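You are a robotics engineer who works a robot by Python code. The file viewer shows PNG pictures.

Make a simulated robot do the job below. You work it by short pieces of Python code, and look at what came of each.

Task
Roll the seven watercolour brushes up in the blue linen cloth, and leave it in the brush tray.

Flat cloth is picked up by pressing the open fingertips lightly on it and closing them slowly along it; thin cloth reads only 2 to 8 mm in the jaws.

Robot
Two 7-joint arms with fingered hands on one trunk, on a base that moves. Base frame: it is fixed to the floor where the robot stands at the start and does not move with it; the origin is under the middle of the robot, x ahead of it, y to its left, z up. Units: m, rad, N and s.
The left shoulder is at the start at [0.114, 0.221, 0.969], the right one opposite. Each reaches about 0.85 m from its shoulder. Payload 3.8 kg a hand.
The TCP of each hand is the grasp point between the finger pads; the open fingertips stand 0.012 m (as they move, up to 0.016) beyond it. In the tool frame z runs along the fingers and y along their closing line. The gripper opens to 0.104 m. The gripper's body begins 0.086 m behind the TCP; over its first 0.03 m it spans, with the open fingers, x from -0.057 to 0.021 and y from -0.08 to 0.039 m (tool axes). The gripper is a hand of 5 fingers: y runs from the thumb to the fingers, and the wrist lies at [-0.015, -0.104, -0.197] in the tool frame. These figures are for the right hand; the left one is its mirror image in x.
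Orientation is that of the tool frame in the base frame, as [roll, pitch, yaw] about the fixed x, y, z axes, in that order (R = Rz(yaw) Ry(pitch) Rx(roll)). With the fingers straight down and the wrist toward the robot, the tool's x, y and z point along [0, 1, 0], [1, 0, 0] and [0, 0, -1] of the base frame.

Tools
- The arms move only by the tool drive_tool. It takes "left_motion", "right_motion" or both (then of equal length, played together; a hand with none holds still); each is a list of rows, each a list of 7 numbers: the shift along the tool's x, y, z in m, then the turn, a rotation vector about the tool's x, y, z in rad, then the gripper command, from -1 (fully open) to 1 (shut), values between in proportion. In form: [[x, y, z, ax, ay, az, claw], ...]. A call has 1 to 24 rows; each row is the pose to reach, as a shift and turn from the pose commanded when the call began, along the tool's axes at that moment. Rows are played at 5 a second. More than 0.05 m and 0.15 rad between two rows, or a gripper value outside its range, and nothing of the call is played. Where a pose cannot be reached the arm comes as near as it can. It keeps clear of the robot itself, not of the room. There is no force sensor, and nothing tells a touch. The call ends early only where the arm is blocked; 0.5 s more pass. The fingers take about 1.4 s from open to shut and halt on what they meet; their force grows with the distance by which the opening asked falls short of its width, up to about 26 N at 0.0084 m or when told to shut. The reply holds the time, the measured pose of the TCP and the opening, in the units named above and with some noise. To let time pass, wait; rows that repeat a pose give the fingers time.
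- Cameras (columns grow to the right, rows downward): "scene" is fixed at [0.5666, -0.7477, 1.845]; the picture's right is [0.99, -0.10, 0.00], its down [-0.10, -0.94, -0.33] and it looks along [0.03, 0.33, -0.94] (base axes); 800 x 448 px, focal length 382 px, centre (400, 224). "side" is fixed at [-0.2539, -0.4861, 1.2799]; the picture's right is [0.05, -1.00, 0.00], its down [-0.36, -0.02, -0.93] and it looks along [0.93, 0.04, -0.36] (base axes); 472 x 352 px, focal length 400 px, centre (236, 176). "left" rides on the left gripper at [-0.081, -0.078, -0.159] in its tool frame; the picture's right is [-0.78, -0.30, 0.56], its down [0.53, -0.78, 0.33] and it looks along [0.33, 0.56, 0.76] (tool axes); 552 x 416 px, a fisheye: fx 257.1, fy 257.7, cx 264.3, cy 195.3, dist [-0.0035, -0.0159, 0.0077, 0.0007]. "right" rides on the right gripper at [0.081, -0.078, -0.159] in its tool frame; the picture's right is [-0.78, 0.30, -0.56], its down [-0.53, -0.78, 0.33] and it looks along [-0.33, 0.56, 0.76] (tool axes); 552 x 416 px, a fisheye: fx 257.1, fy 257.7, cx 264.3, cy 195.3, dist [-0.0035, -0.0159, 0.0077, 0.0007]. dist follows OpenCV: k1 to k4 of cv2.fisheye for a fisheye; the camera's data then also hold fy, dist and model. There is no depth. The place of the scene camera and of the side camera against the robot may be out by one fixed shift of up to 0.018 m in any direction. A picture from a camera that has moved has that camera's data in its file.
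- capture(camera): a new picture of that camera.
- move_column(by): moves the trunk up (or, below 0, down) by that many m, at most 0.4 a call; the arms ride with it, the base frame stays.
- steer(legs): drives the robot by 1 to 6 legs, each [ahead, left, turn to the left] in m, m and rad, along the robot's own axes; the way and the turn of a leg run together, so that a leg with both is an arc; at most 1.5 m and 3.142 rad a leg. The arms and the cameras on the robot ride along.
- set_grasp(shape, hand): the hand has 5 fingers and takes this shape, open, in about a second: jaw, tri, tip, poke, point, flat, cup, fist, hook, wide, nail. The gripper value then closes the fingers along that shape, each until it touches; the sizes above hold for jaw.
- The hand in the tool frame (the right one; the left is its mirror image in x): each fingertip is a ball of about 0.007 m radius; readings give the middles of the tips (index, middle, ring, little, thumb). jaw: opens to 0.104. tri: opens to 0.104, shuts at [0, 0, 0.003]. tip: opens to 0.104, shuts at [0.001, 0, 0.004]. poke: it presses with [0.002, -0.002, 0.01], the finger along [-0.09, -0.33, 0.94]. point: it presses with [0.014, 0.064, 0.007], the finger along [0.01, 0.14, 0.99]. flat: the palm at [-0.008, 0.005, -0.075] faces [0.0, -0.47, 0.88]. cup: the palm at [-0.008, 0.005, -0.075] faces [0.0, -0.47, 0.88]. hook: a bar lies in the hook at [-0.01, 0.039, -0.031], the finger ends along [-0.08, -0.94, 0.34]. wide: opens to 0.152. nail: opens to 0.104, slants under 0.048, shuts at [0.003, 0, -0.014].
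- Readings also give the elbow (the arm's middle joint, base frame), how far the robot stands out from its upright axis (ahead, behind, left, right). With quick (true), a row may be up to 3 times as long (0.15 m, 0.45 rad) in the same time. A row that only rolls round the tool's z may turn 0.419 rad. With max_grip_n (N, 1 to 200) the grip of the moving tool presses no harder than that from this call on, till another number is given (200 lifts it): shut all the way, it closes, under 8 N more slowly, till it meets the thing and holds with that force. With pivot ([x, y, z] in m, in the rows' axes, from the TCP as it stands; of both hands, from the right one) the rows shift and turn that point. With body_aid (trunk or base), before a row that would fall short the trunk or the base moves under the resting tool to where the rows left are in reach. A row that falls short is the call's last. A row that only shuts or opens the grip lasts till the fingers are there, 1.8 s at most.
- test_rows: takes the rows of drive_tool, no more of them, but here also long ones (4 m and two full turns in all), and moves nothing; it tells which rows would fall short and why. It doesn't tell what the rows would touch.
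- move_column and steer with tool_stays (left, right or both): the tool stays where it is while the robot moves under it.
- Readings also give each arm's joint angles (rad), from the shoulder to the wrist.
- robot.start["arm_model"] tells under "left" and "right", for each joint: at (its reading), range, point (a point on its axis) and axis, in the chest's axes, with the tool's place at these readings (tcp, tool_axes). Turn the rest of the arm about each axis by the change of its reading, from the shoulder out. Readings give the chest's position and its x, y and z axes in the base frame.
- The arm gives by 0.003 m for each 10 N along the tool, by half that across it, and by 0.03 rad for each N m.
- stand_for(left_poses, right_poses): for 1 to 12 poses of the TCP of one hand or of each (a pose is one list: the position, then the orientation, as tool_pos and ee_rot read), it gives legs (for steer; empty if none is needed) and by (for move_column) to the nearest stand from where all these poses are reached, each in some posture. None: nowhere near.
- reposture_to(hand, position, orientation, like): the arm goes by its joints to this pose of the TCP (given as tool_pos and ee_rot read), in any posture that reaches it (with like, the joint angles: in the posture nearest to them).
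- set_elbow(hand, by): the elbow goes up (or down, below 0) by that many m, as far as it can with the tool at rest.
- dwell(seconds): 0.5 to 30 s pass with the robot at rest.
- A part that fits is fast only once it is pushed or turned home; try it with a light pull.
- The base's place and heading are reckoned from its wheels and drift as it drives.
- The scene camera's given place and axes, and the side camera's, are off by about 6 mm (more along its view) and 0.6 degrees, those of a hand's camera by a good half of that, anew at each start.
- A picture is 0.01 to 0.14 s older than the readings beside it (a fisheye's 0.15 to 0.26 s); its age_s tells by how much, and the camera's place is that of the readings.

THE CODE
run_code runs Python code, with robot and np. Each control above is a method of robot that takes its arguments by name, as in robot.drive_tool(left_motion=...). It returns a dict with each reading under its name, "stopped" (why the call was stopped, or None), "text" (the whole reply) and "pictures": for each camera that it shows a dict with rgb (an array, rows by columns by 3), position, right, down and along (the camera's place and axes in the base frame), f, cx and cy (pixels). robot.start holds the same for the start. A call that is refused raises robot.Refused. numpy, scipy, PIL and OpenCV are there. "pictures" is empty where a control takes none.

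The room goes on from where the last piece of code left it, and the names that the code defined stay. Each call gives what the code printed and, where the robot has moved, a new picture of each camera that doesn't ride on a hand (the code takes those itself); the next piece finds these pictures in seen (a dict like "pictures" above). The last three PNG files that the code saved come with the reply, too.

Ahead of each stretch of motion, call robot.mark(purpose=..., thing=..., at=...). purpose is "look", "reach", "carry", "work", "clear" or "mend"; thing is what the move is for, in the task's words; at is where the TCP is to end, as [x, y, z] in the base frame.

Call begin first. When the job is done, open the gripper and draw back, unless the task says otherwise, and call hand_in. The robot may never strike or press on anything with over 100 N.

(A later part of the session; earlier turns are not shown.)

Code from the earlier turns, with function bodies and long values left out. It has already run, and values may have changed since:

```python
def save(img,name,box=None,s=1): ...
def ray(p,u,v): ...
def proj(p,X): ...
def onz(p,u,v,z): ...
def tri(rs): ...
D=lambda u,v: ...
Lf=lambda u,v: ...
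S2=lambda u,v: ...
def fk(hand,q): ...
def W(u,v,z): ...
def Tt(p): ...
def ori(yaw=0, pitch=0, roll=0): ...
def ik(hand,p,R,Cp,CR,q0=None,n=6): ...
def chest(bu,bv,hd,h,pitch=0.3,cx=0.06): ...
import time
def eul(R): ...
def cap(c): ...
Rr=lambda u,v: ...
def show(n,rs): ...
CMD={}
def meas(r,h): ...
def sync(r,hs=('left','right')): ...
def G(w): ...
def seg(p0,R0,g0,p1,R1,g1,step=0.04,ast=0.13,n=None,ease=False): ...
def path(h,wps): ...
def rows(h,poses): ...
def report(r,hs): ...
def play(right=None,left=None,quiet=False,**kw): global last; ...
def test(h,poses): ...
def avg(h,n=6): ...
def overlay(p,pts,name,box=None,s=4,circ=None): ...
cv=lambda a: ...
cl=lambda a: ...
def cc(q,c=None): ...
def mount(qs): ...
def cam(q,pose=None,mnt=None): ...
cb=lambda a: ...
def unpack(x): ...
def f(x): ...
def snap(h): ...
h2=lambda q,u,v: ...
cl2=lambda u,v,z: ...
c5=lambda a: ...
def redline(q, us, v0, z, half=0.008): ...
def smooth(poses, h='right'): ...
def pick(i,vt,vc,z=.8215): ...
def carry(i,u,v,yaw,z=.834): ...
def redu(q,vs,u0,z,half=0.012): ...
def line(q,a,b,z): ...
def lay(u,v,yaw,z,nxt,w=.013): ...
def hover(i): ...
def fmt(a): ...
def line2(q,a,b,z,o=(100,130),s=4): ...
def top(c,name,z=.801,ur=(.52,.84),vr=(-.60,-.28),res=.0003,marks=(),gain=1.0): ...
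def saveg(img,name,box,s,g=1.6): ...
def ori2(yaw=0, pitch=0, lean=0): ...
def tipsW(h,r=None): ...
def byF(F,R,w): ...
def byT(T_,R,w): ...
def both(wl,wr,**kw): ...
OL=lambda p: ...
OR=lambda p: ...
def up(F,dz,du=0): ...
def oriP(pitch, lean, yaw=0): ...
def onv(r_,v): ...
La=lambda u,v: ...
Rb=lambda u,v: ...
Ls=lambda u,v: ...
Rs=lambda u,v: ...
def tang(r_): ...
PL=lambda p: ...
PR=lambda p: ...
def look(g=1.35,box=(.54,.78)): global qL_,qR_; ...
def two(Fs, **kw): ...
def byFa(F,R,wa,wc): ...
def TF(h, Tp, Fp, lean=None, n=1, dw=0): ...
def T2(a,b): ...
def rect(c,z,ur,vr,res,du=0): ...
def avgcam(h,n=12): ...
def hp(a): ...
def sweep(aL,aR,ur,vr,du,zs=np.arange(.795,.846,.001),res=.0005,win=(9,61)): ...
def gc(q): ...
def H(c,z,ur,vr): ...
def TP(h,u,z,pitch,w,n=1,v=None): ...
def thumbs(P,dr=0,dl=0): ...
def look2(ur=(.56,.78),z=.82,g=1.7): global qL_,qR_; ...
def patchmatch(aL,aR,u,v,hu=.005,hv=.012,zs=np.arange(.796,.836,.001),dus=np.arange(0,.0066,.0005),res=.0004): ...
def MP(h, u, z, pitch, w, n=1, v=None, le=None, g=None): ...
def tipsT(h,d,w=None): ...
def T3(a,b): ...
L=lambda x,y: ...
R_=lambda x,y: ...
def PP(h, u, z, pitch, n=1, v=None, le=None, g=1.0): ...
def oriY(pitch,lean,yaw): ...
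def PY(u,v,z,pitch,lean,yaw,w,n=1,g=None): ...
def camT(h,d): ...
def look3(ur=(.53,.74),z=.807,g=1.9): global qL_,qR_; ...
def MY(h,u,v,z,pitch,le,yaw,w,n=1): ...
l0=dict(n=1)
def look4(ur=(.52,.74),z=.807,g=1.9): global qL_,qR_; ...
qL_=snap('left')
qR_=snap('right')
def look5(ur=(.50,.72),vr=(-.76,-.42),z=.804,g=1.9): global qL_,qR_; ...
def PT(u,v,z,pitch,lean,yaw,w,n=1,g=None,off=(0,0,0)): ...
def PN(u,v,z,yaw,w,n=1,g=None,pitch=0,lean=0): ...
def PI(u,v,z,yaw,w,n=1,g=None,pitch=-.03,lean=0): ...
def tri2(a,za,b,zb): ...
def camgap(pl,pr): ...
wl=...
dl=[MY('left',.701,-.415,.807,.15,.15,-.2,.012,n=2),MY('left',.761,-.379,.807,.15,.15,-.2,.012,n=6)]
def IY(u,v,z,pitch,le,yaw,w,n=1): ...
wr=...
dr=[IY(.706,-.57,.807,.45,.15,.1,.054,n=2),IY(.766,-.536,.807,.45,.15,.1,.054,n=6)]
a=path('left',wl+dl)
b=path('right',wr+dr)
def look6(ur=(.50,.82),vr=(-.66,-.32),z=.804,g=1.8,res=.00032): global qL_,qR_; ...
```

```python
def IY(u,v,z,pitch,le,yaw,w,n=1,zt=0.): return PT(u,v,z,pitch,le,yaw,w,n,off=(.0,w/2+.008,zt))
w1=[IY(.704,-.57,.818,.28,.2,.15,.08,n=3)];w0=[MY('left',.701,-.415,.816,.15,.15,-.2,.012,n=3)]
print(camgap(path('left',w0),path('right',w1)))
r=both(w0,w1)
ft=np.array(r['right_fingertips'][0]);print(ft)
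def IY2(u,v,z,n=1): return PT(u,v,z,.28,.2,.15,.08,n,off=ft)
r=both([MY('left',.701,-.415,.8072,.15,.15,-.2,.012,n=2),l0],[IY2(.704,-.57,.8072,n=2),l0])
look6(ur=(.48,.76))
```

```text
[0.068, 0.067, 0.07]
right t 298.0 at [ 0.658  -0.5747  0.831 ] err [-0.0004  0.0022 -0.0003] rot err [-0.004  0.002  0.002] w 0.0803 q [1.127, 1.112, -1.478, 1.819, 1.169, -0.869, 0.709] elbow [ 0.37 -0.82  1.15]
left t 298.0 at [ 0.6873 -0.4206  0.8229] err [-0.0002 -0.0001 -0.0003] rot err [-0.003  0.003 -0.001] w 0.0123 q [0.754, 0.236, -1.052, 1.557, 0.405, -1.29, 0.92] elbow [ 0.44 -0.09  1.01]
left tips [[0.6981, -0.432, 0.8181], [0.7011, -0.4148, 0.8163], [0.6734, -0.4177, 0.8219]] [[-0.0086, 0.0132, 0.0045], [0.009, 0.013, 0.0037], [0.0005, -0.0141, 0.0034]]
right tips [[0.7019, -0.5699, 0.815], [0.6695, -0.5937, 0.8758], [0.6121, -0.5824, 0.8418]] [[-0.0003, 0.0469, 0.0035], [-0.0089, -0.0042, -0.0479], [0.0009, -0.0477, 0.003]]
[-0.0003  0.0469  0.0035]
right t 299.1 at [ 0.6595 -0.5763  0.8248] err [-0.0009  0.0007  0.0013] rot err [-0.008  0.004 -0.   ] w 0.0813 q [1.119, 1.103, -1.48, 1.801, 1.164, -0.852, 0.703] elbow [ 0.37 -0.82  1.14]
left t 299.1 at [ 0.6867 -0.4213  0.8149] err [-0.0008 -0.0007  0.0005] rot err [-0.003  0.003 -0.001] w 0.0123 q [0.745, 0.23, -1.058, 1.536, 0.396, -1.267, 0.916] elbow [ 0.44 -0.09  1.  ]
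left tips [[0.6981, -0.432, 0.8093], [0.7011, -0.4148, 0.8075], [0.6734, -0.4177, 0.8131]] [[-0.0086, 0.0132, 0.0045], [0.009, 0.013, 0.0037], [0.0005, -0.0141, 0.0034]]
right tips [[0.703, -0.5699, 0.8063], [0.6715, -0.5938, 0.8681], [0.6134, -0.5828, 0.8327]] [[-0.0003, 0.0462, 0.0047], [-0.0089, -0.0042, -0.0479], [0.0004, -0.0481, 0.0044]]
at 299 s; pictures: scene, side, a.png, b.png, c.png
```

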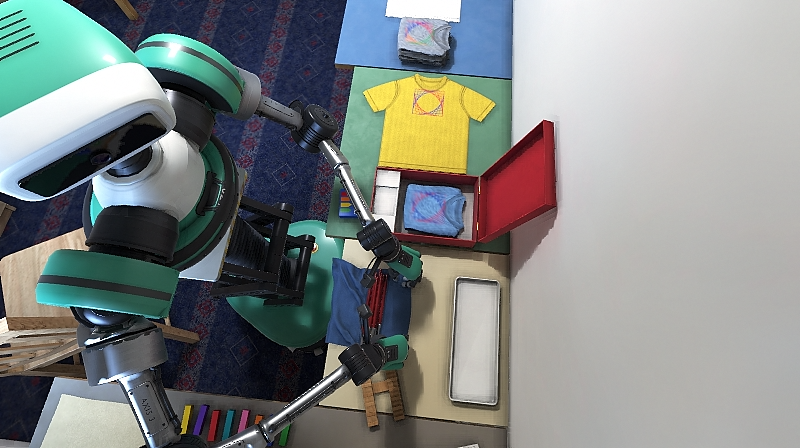

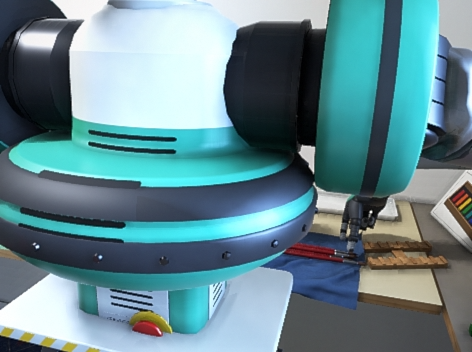

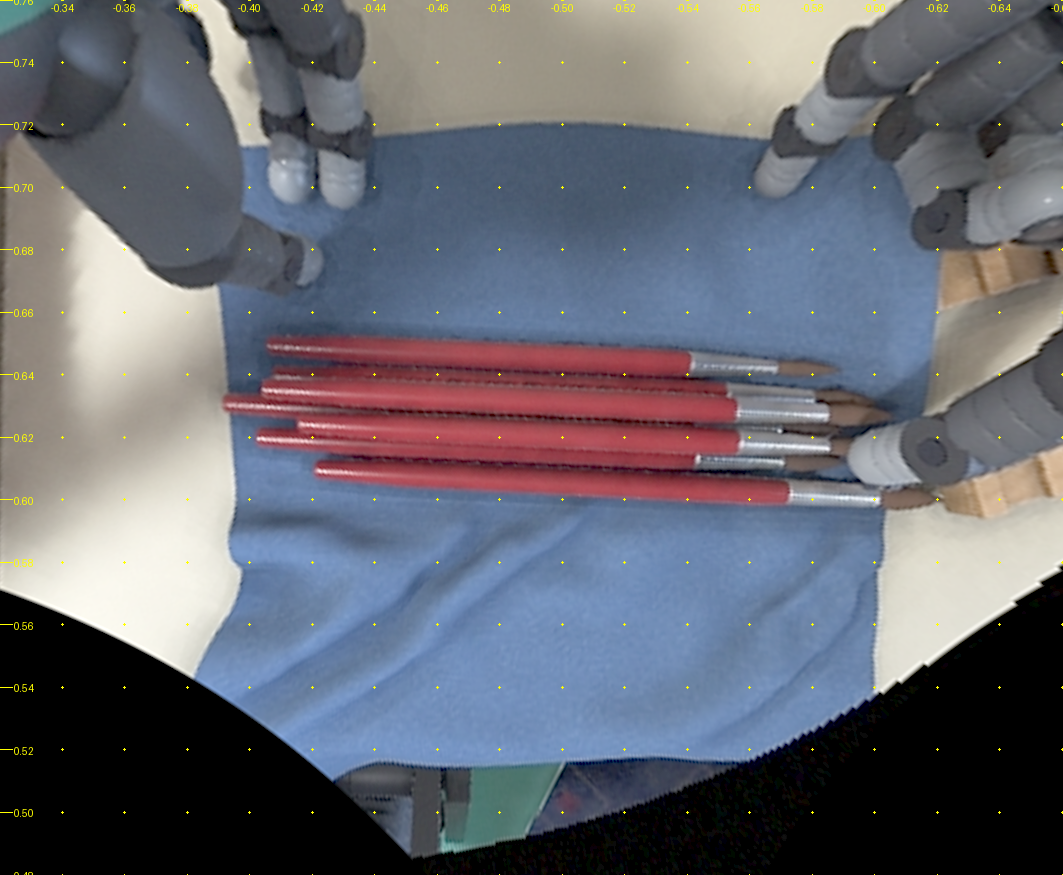

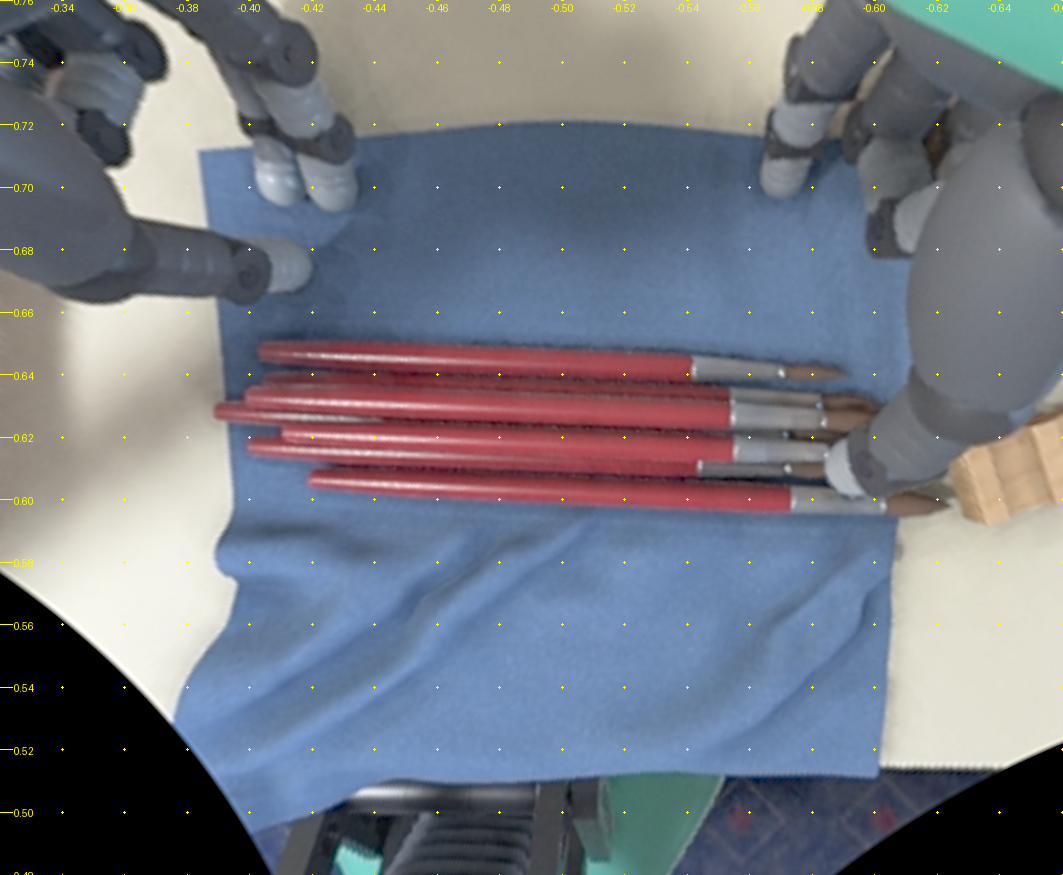

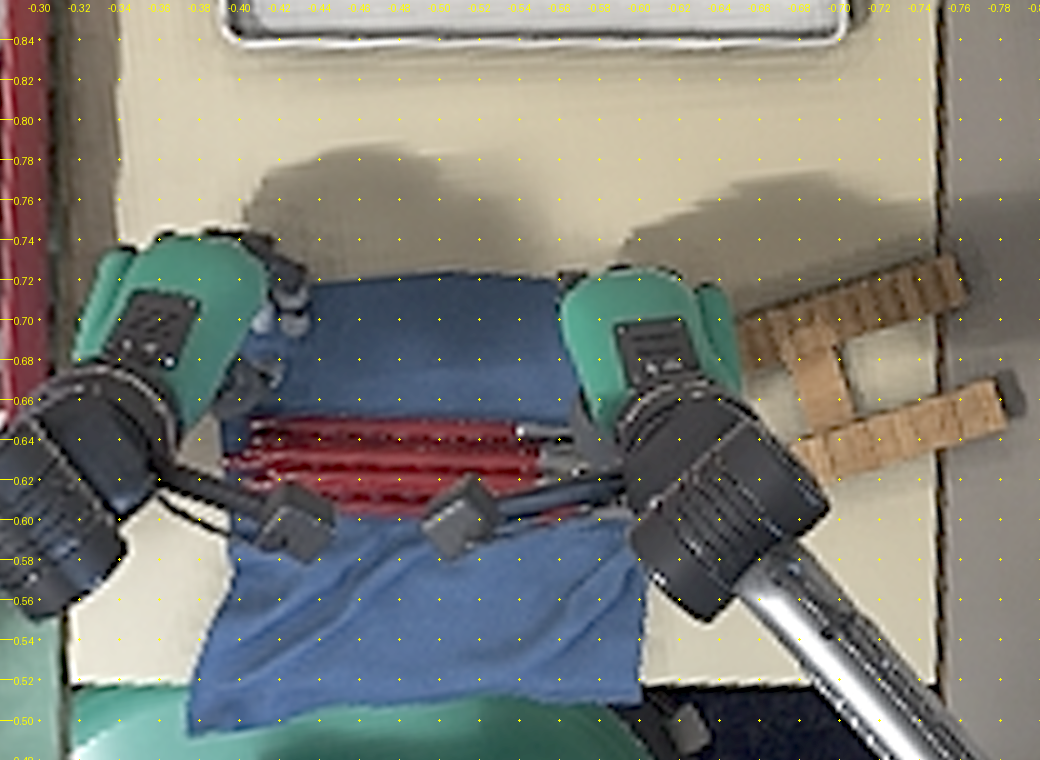

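```python
robot.mark(purpose='mend',thing='blue linen cloth',at=W(.75,-.385,.815).tolist())
D=[(.002,.003,1),(.010,.013,1),(.022,.023,1),(.036,.030,1),(.050,.034,1),(.059,.036,1),(.062,.036,1)]
dl=[MY('left',.701+a*1.03,-.415+b,.8064,.15,.15,-.2,.012,n=n) for a,b,n in D]
dr=[IY2(.704+a,-.57+b*.95,.807,n=n) for a,b,n in D]
r=both(dl,dr)
look6(ur=(.52,.80))
```

```text
right t 301.0 at [ 0.7209 -0.5435  0.8242] err [-0.0015 -0.0008  0.0009] rot err [-0.007  0.004 -0.   ] w 0.0797 q [1.18, 0.878, -1.48, 1.553, 1.216, -0.892, 0.651] elbow [ 0.42 -0.78  1.13]
left t 301.0 at [ 0.7494 -0.3824  0.814 ] err [-0.002   0.0021  0.0004] rot err [-0.003  0.003 -0.001] w 0.0125 q [0.834, 0.239, -1.005, 1.339, 0.52, -1.161, 0.763] elbow [ 0.46 -0.09  1.02]
left tips [[0.7619, -0.396, 0.8085], [0.7633, -0.3789, 0.8077], [0.7373, -0.3817, 0.8123]] [[-0.0086, 0.0132, 0.0045], [0.0084, 0.0113, 0.003], [0.0005, -0.0141, 0.0034]]
right tips [[0.7665, -0.5339, 0.8062], [0.7335, -0.5596, 0.8679], [0.6754, -0.5486, 0.8325]] [[0.0014, 0.0479, 0.0044], [-0.0089, -0.0042, -0.0479], [0.0004, -0.0481, 0.0044]]
at 301 s; pictures: scene, side, a.png, b.png, c.png
```

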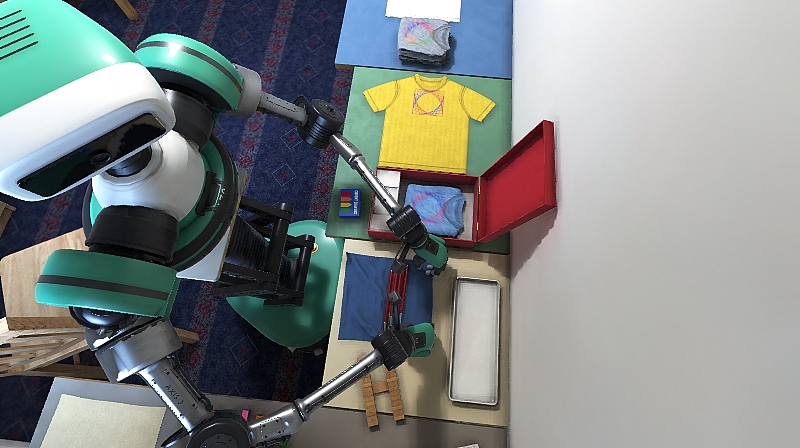

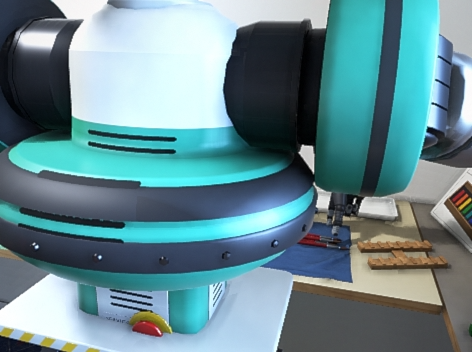

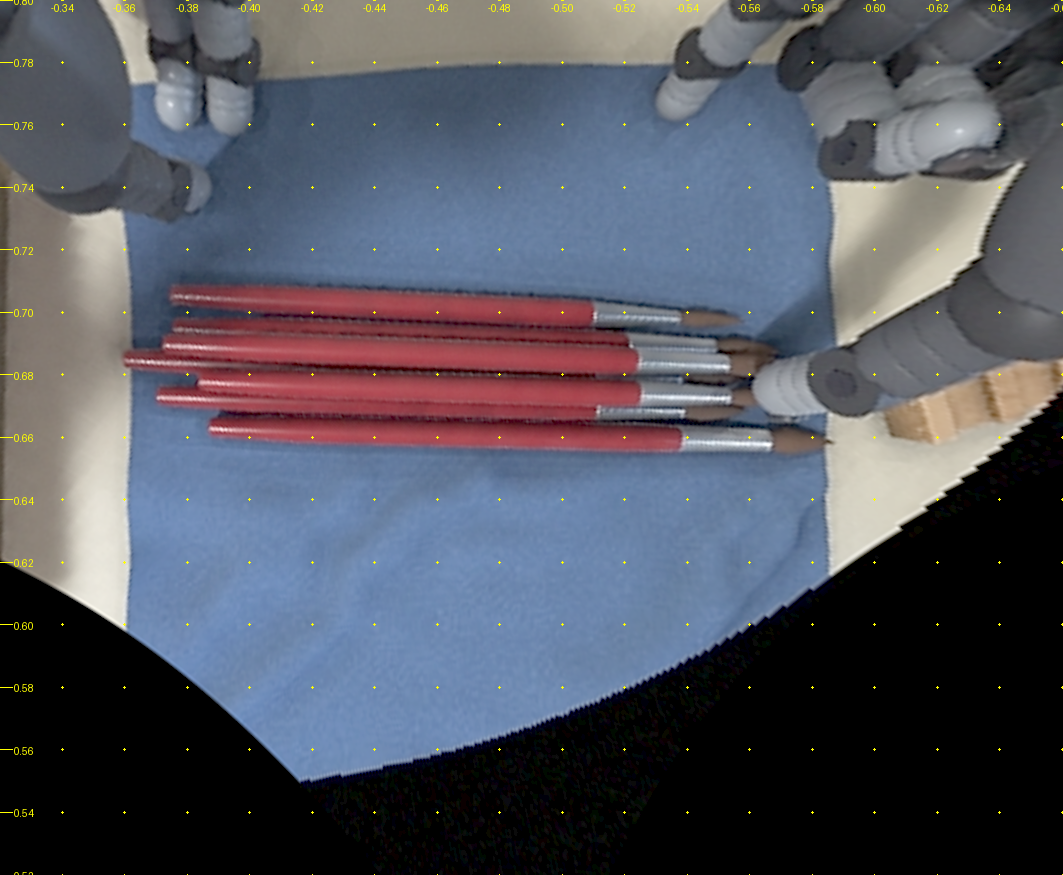

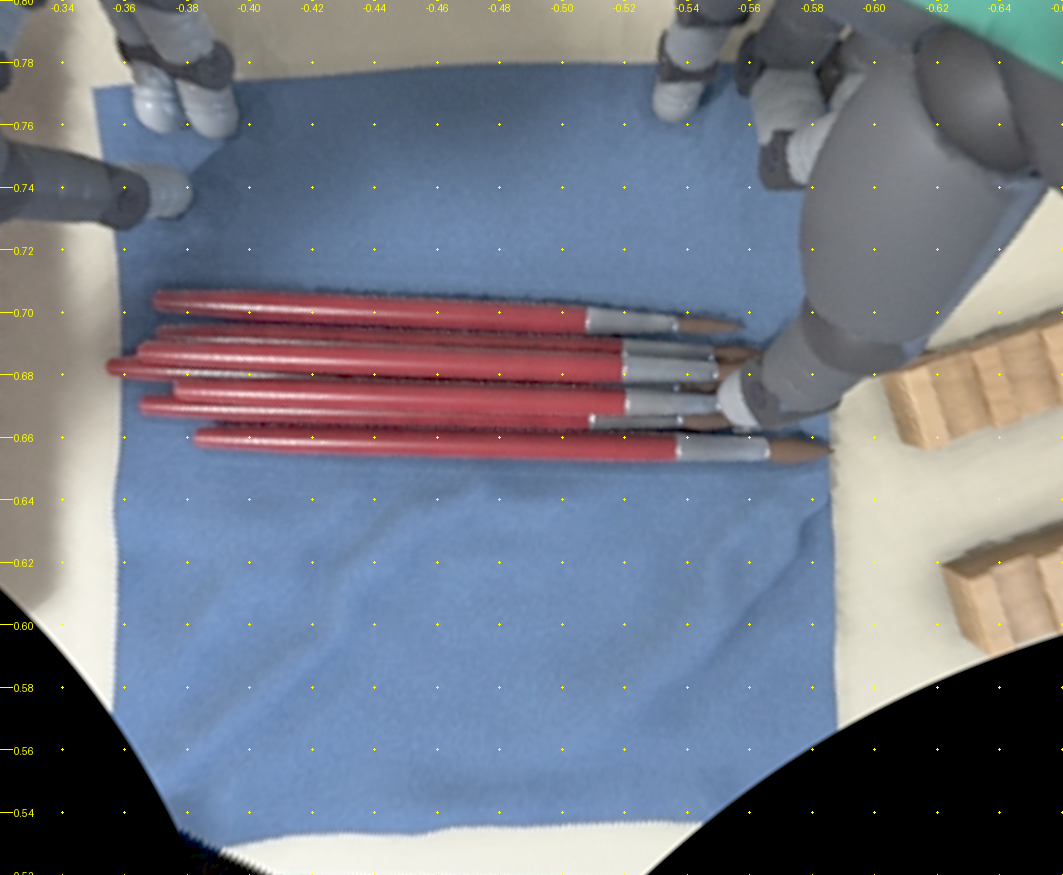

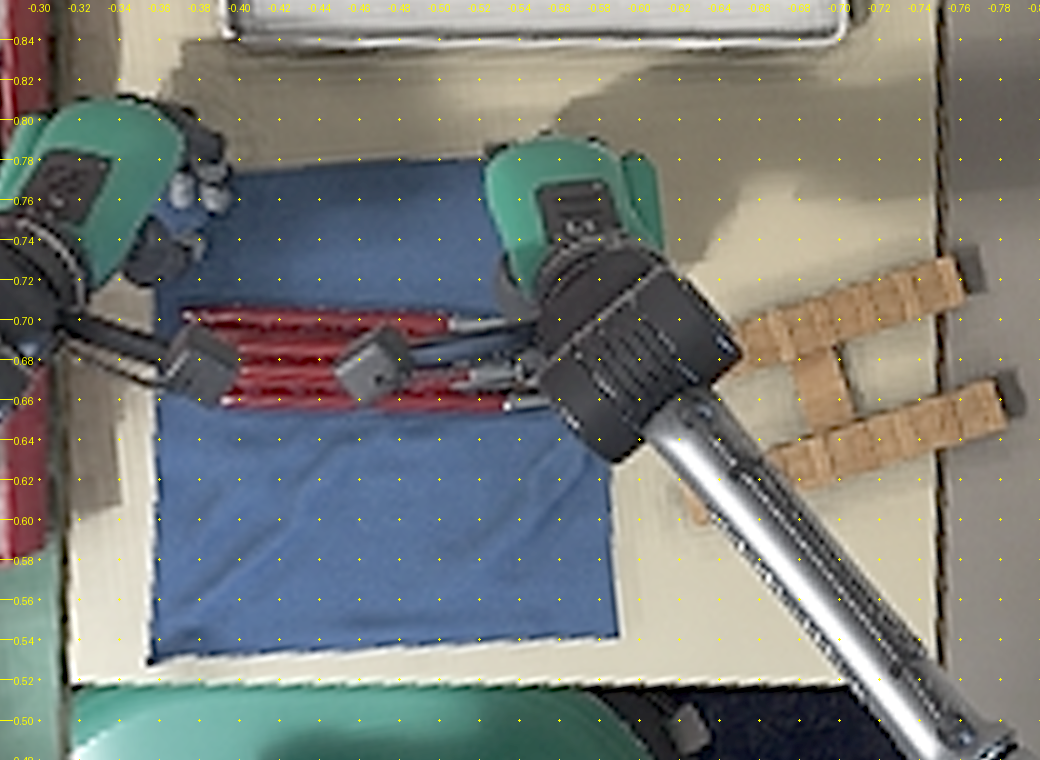

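```python
robot.mark(purpose='mend',thing='rearmost watercolour brush',at=W(.657,-.582,.815).tolist())
wr=[IY2(.765,-.537,.817),IY2(.755,-.548,.835),PN(.685,-.572,.865,.02,.045,n=3,pitch=.1,lean=.08),PN(.660,-.579,.845,-.04,.02,n=2),PN(.657,-.579,.830,-.04,.017,n=2),l0]
b=path('right',wr);print(camgap(path('left',[l0]),b));test('right',b)
r=play(right=b);print(r['right_fingertips'])
def look7(ur,vr,z=.806):
    global qL_,qR_
    time.sleep(.4);qL_=snap('left');qR_=snap('right')
    top(cam(qL_),'a.png',z=z,ur=(ur[0]-.02,ur[1]+.02),vr=(-.63,-.34),res=.00027,gain=1.9)
    top(cam(qR_),'b.png',z=z,ur=ur,vr=vr,res=.00013,gain=1.9)
look7((.61,.72),(-.63,-.50))
```

```text
[0.077, 0.095, 0.096, 0.1, 0.107, 0.113, 0.124, 0.126, 0.128, 0.128]
every row is in reach
right fingertips at the last pose, as now bent (base frame): [[0.57, -0.716, 0.812], [0.517, -0.713, 0.864], [0.51, -0.728, 0.872], [0.507, -0.738, 0.878], [0.477, -0.694, 0.813]]
right t 303.5 at [ 0.6566 -0.5818  0.8139] err [-0.0013  0.0003 -0.0017] rot err [ 0.002  0.004 -0.003] w 0.0163 q [1.009, 1.131, -1.517, 2.019, 0.424, -0.946, 1.3] elbow [ 0.35 -0.82  1.13]
[[0.0029, 0.0125, -0.014], [-0.0089, -0.0042, -0.0479], [-0.0252, -0.0078, -0.0561], [-0.0362, -0.008, -0.062], [0.0027, -0.0146, -0.0161]]
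at 303 s; pictures: scene, side, a.png, b.png
```

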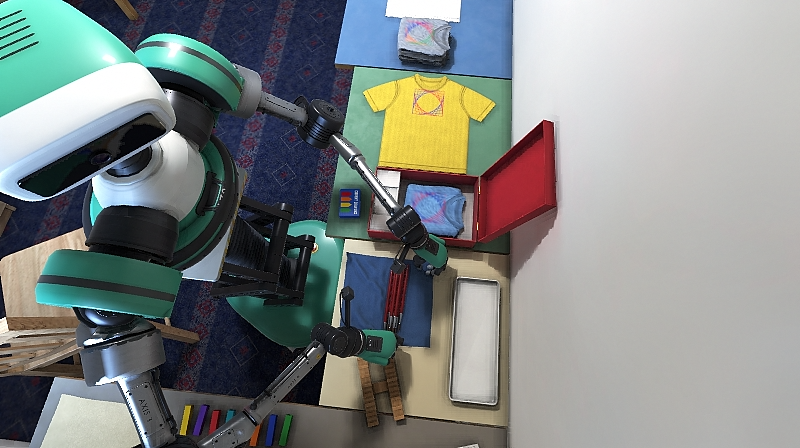

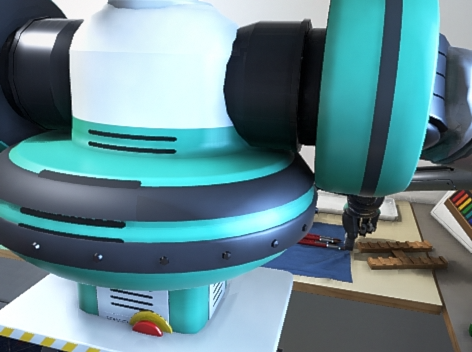

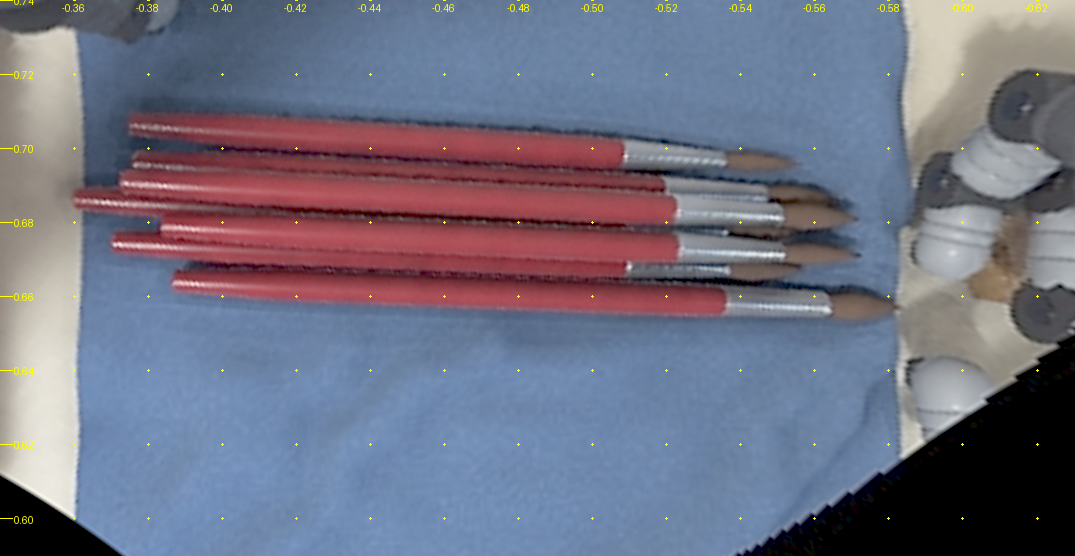

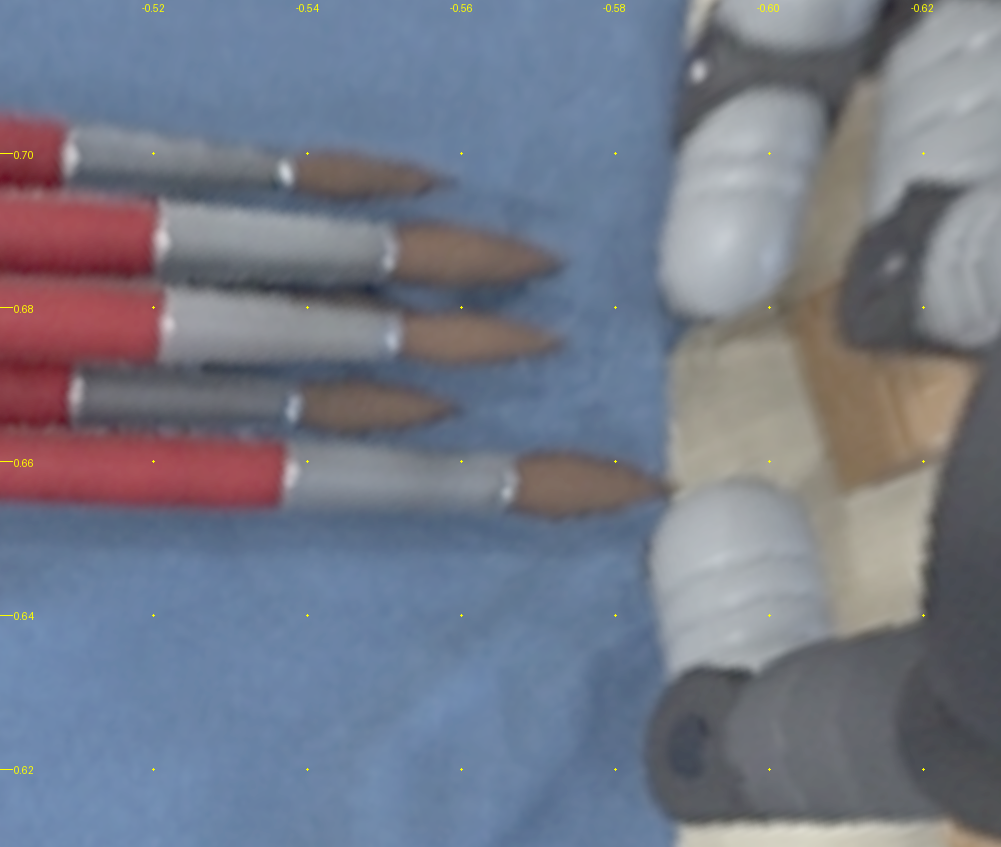

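```python
robot.mark(purpose='mend',thing='rearmost watercolour brush',at=W(.617,-.577,.797).tolist())
wr=[PN(.6585,-.577,.819,-.04,.017),PN(.6585,-.577,.8125,-.04,.017),PN(.6575,-.577,.811,-.04,.017),PN(.650,-.577,.811,-.06,.017),PN(.617,-.574,.811,-.2,.017,n=5)]
r=play(right=path('right',wr));print(r['right_fingertips'])
look7((.58,.69),(-.62,-.49))
```

```text
right t 305.8 at [ 0.617  -0.5757  0.7972] err [-0.0004  0.0015  0.0006] rot err [-0.002  0.005  0.004] w 0.0183 q [0.929, 1.127, -1.543, 2.114, 0.269, -1.11, 1.559] elbow [ 0.34 -0.83  1.12]
[[0.0031, 0.0159, -0.0143], [-0.0093, -0.0042, -0.0467], [-0.0251, -0.0071, -0.055], [-0.0373, -0.0085, -0.062], [0.0021, -0.0167, -0.0148]]
at 306 s; pictures: scene, side, a.png, b.png
```

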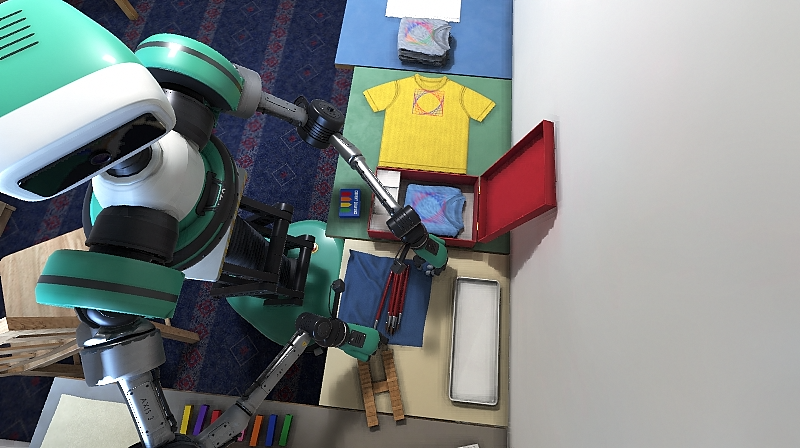

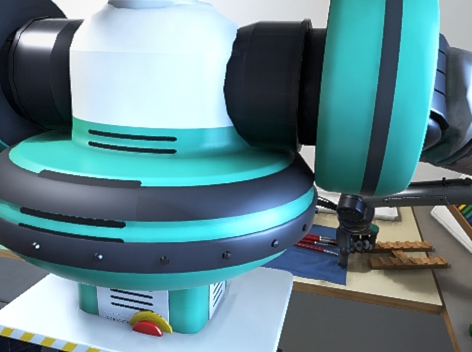

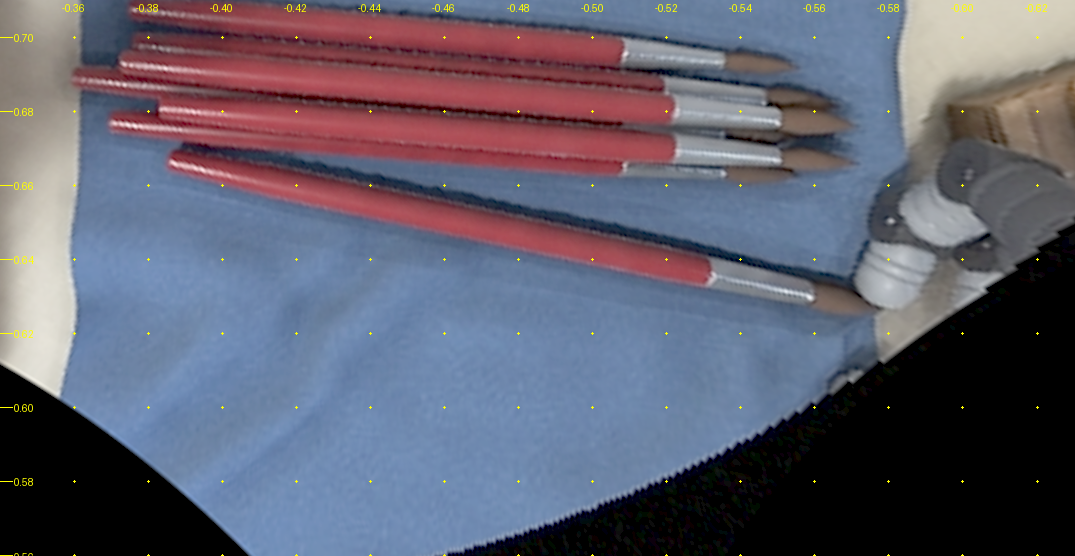

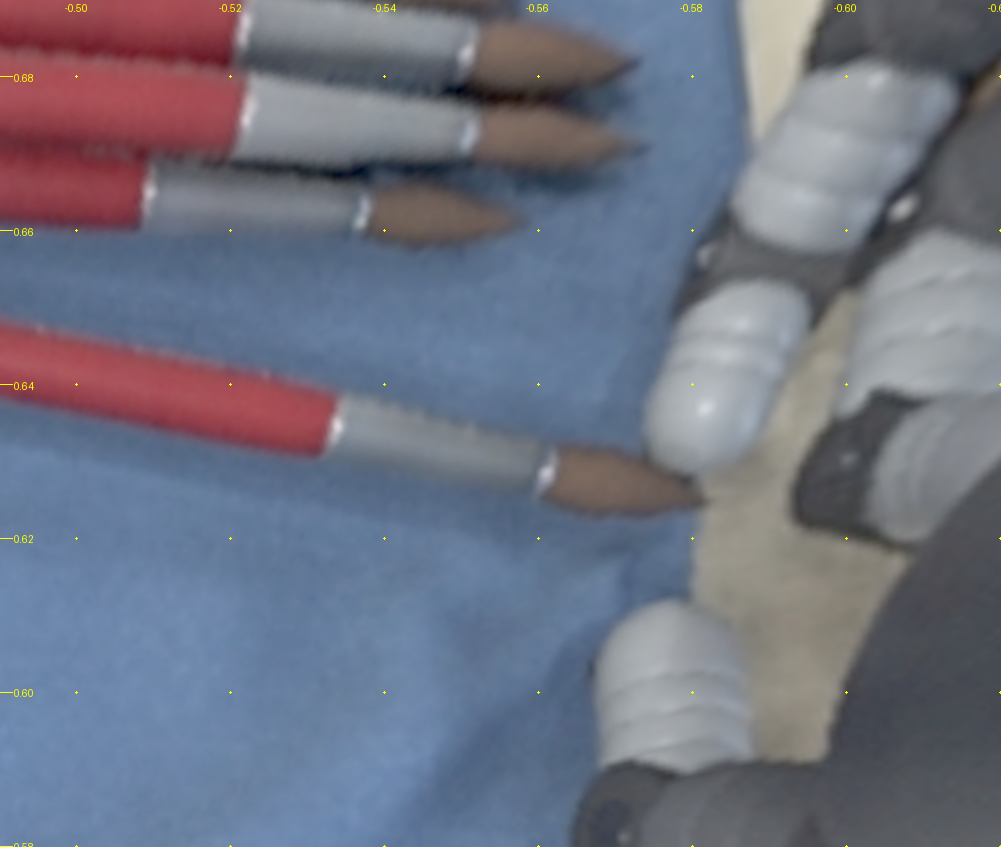

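```python
top(cap('scene'),'c.png',z=.803,ur=(.48,.84),vr=(-.70,-.30),res=.0004,gain=1.5)
top(cam(qR_),'b.png',z=.803,ur=(.50,.80),vr=(-.66,-.33),res=.0003,gain=1.8)
top(cam(qL_),'a.png',z=.803,ur=(.54,.82),vr=(-.66,-.33),res=.0003,gain=1.8)
```

```text
at 306 s; pictures: c.png, b.png, a.png
```

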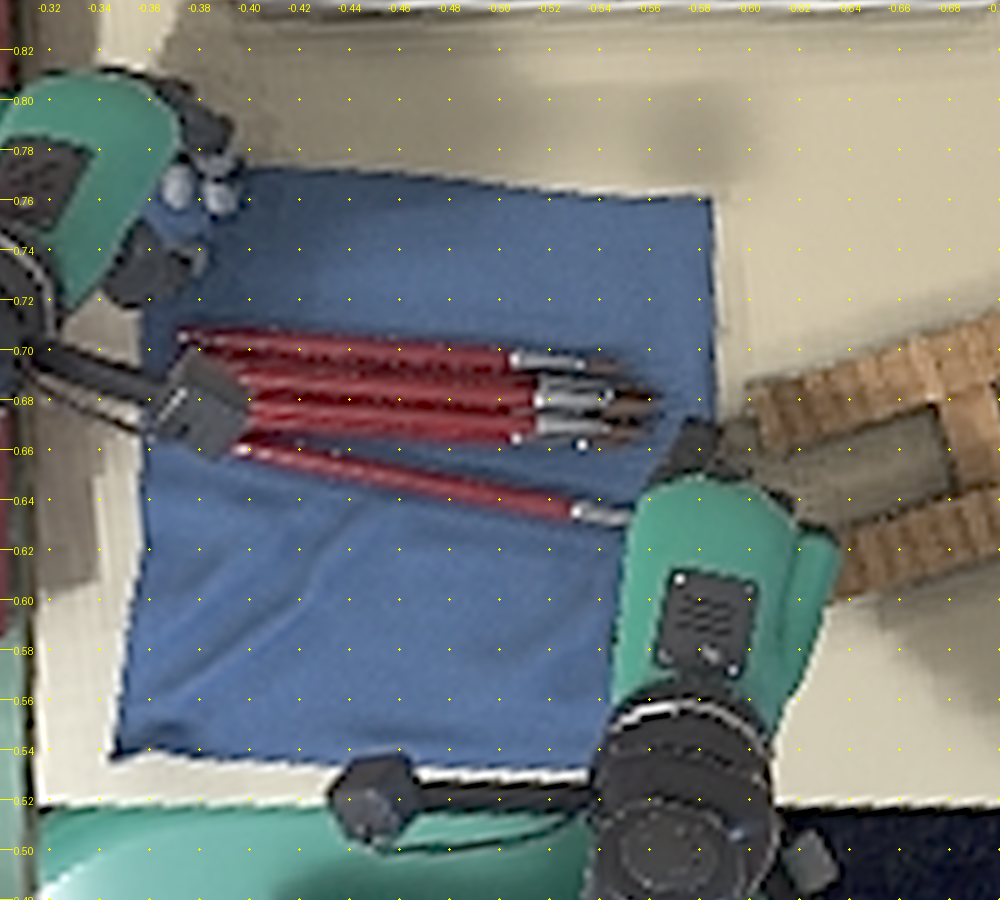

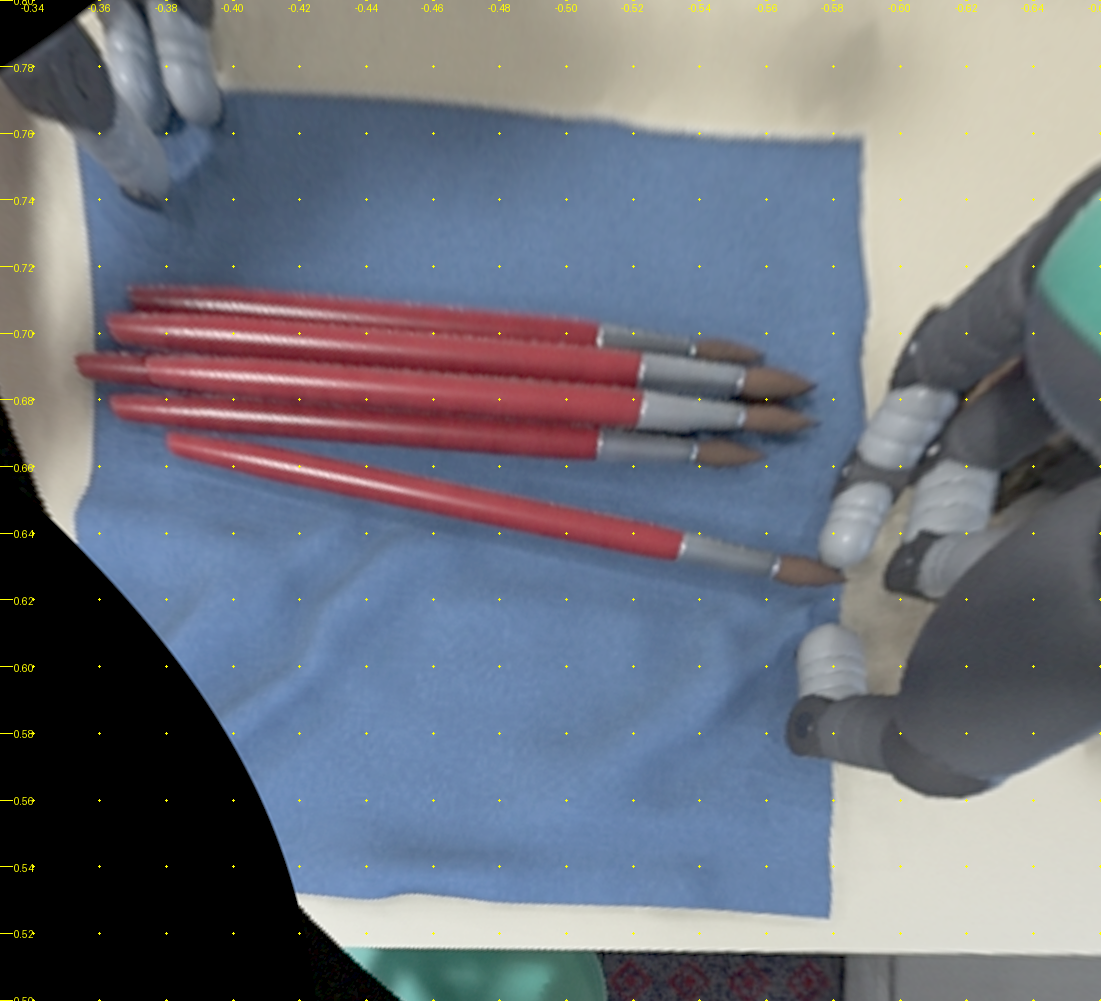

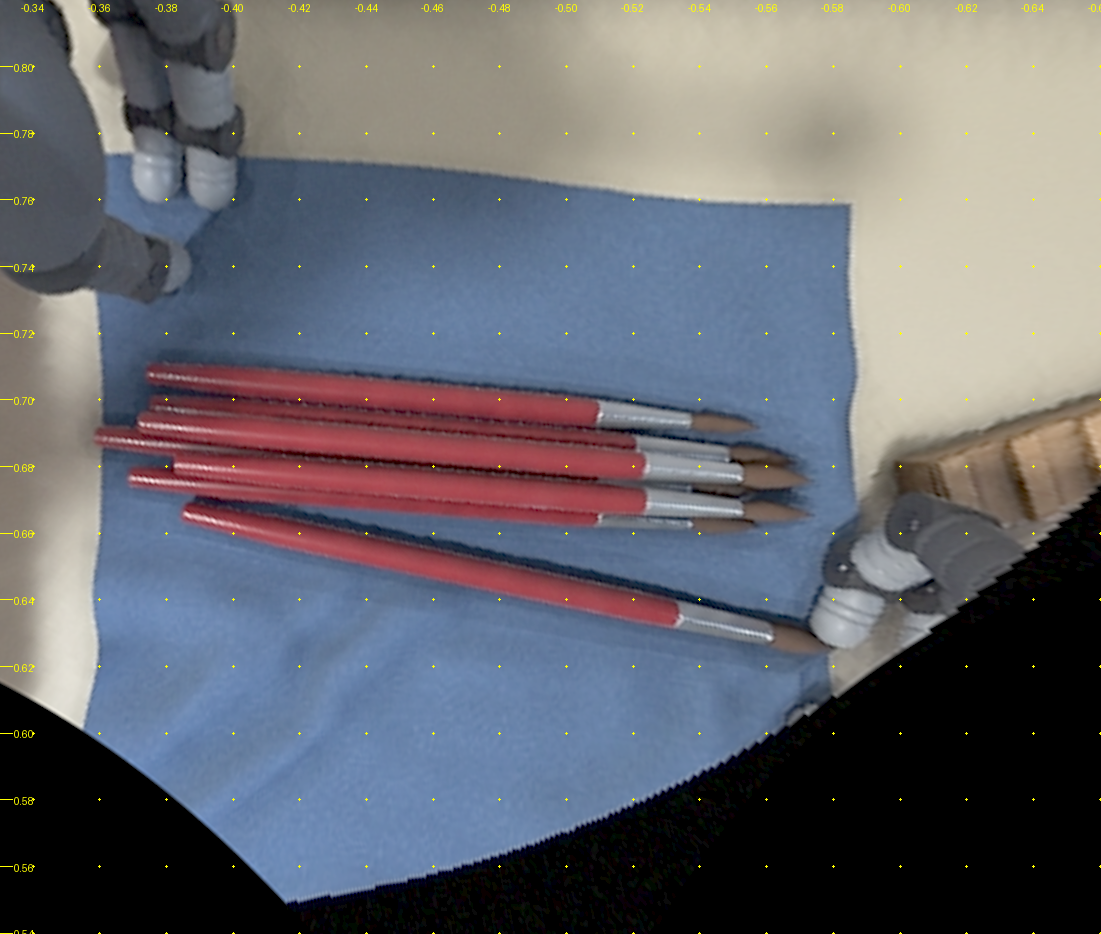

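```python
robot.mark(purpose='mend',thing='rearmost watercolour brush',at=W(.616,-.558,.797).tolist())
wr=[PN(.615,-.571,.812,-.22,.017),PN(.6135,-.565,.812,-.23,.017),PN(.615,-.554,.812,-.25,.017,n=2),l0]
r=play(right=path('right',wr));print(r['right_fingertips'])
look7((.58,.69),(-.62,-.49))
```

```text
right t 307.3 at [ 0.6147 -0.5569  0.798 ] err [-0.0006  0.0003  0.0004] rot err [ 0.002  0.005 -0.   ] w 0.0183 q [0.916, 1.063, -1.532, 2.115, 0.26, -1.203, 1.607] elbow [ 0.35 -0.81  1.11]
[[0.0031, 0.0159, -0.0143], [-0.0093, -0.0042, -0.0467], [-0.0251, -0.0071, -0.055], [-0.0373, -0.0085, -0.062], [0.0021, -0.0167, -0.0148]]
at 307 s; pictures: scene, side, a.png, b.png
```

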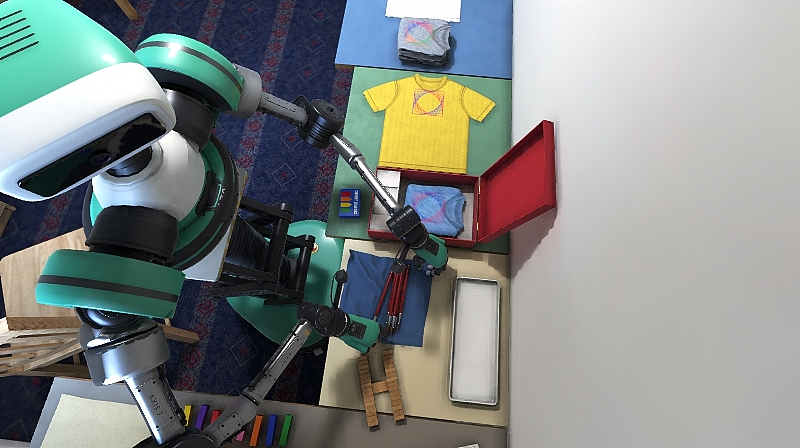

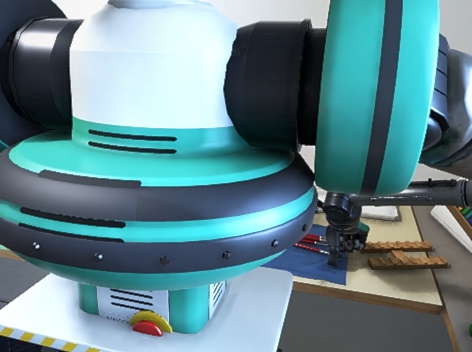

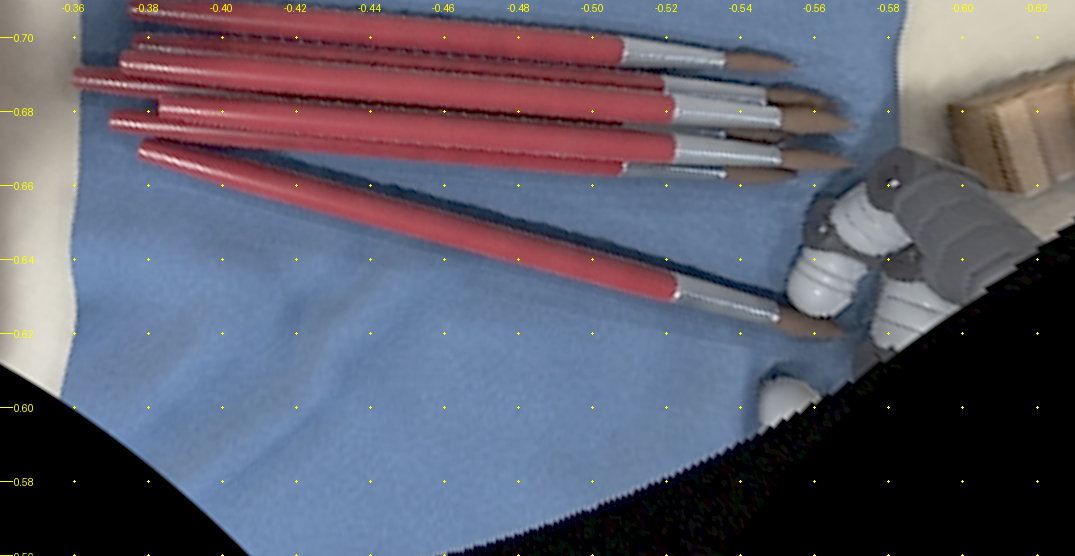

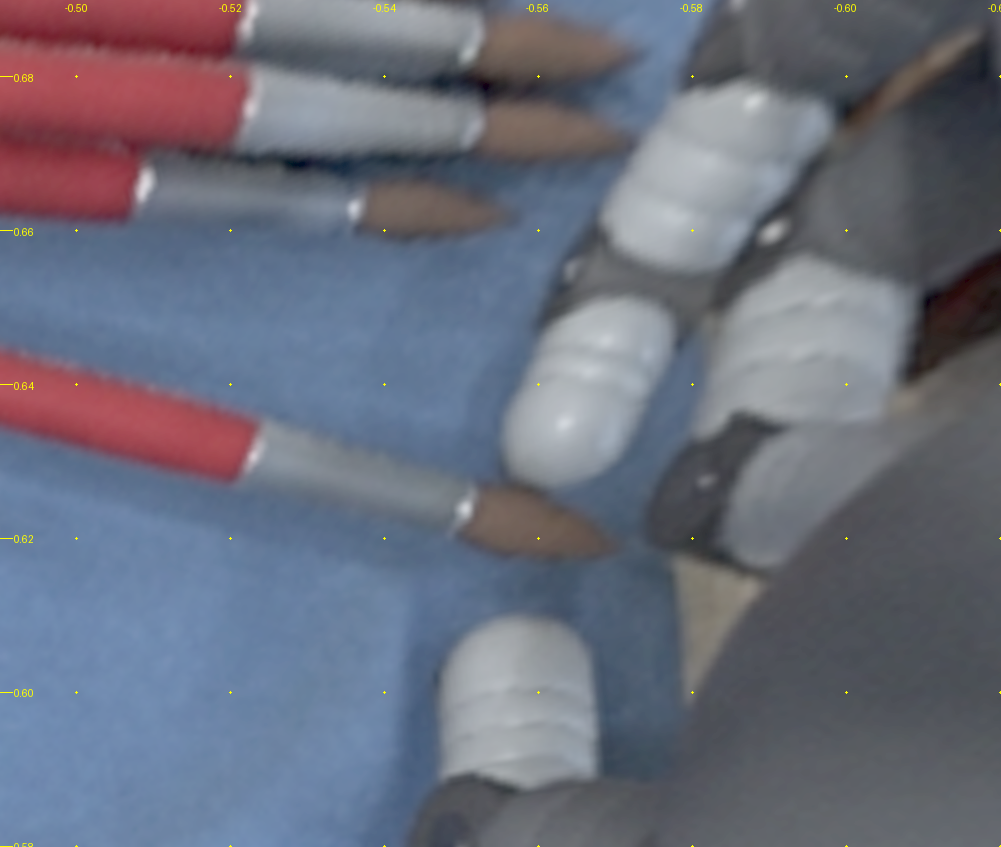

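```python
wr=[PN(.6175,-.549,.8125,-.25,.017),PN(.619,-.541,.812,-.25,.017),PN(.6195,-.540,.8106,-.25,.017),l0]
r=play(right=path('right',wr));print(r['right_fingertips'])
r=play(right=path('right',[dict(g=1,n=1)]),max_grip_n=5);print(r['right_fingertips'])
look7((.58,.69),(-.62,-.49))
```

```text
right t 308.4 at [ 0.6189 -0.5427  0.7971] err [-0.0008  0.0005  0.0009] rot err [ 0.002  0.006 -0.002] w 0.0183 q [0.918, 1.012, -1.525, 2.094, 0.264, -1.232, 1.607] elbow [ 0.37 -0.81  1.1 ]
[[0.0031, 0.0159, -0.0143], [-0.0093, -0.0042, -0.0467], [-0.0251, -0.0071, -0.055], [-0.0373, -0.0085, -0.062], [0.0021, -0.0167, -0.0148]]
right t 309.7 at [ 0.6189 -0.5428  0.7971] err [-0.0009  0.0004  0.0009] rot err [ 0.002  0.006 -0.002] w 0.0052 q [0.918, 1.012, -1.525, 2.094, 0.264, -1.232, 1.607] elbow [ 0.36 -0.81  1.1 ]
[[0.0039, 0.0086, -0.0139], [-0.0093, -0.0038, -0.0491], [-0.0249, -0.0075, -0.0564], [-0.0365, -0.0082, -0.0629], [0.0034, -0.0123, -0.0158]]
at 310 s; pictures: scene, side, a.png, b.png
```

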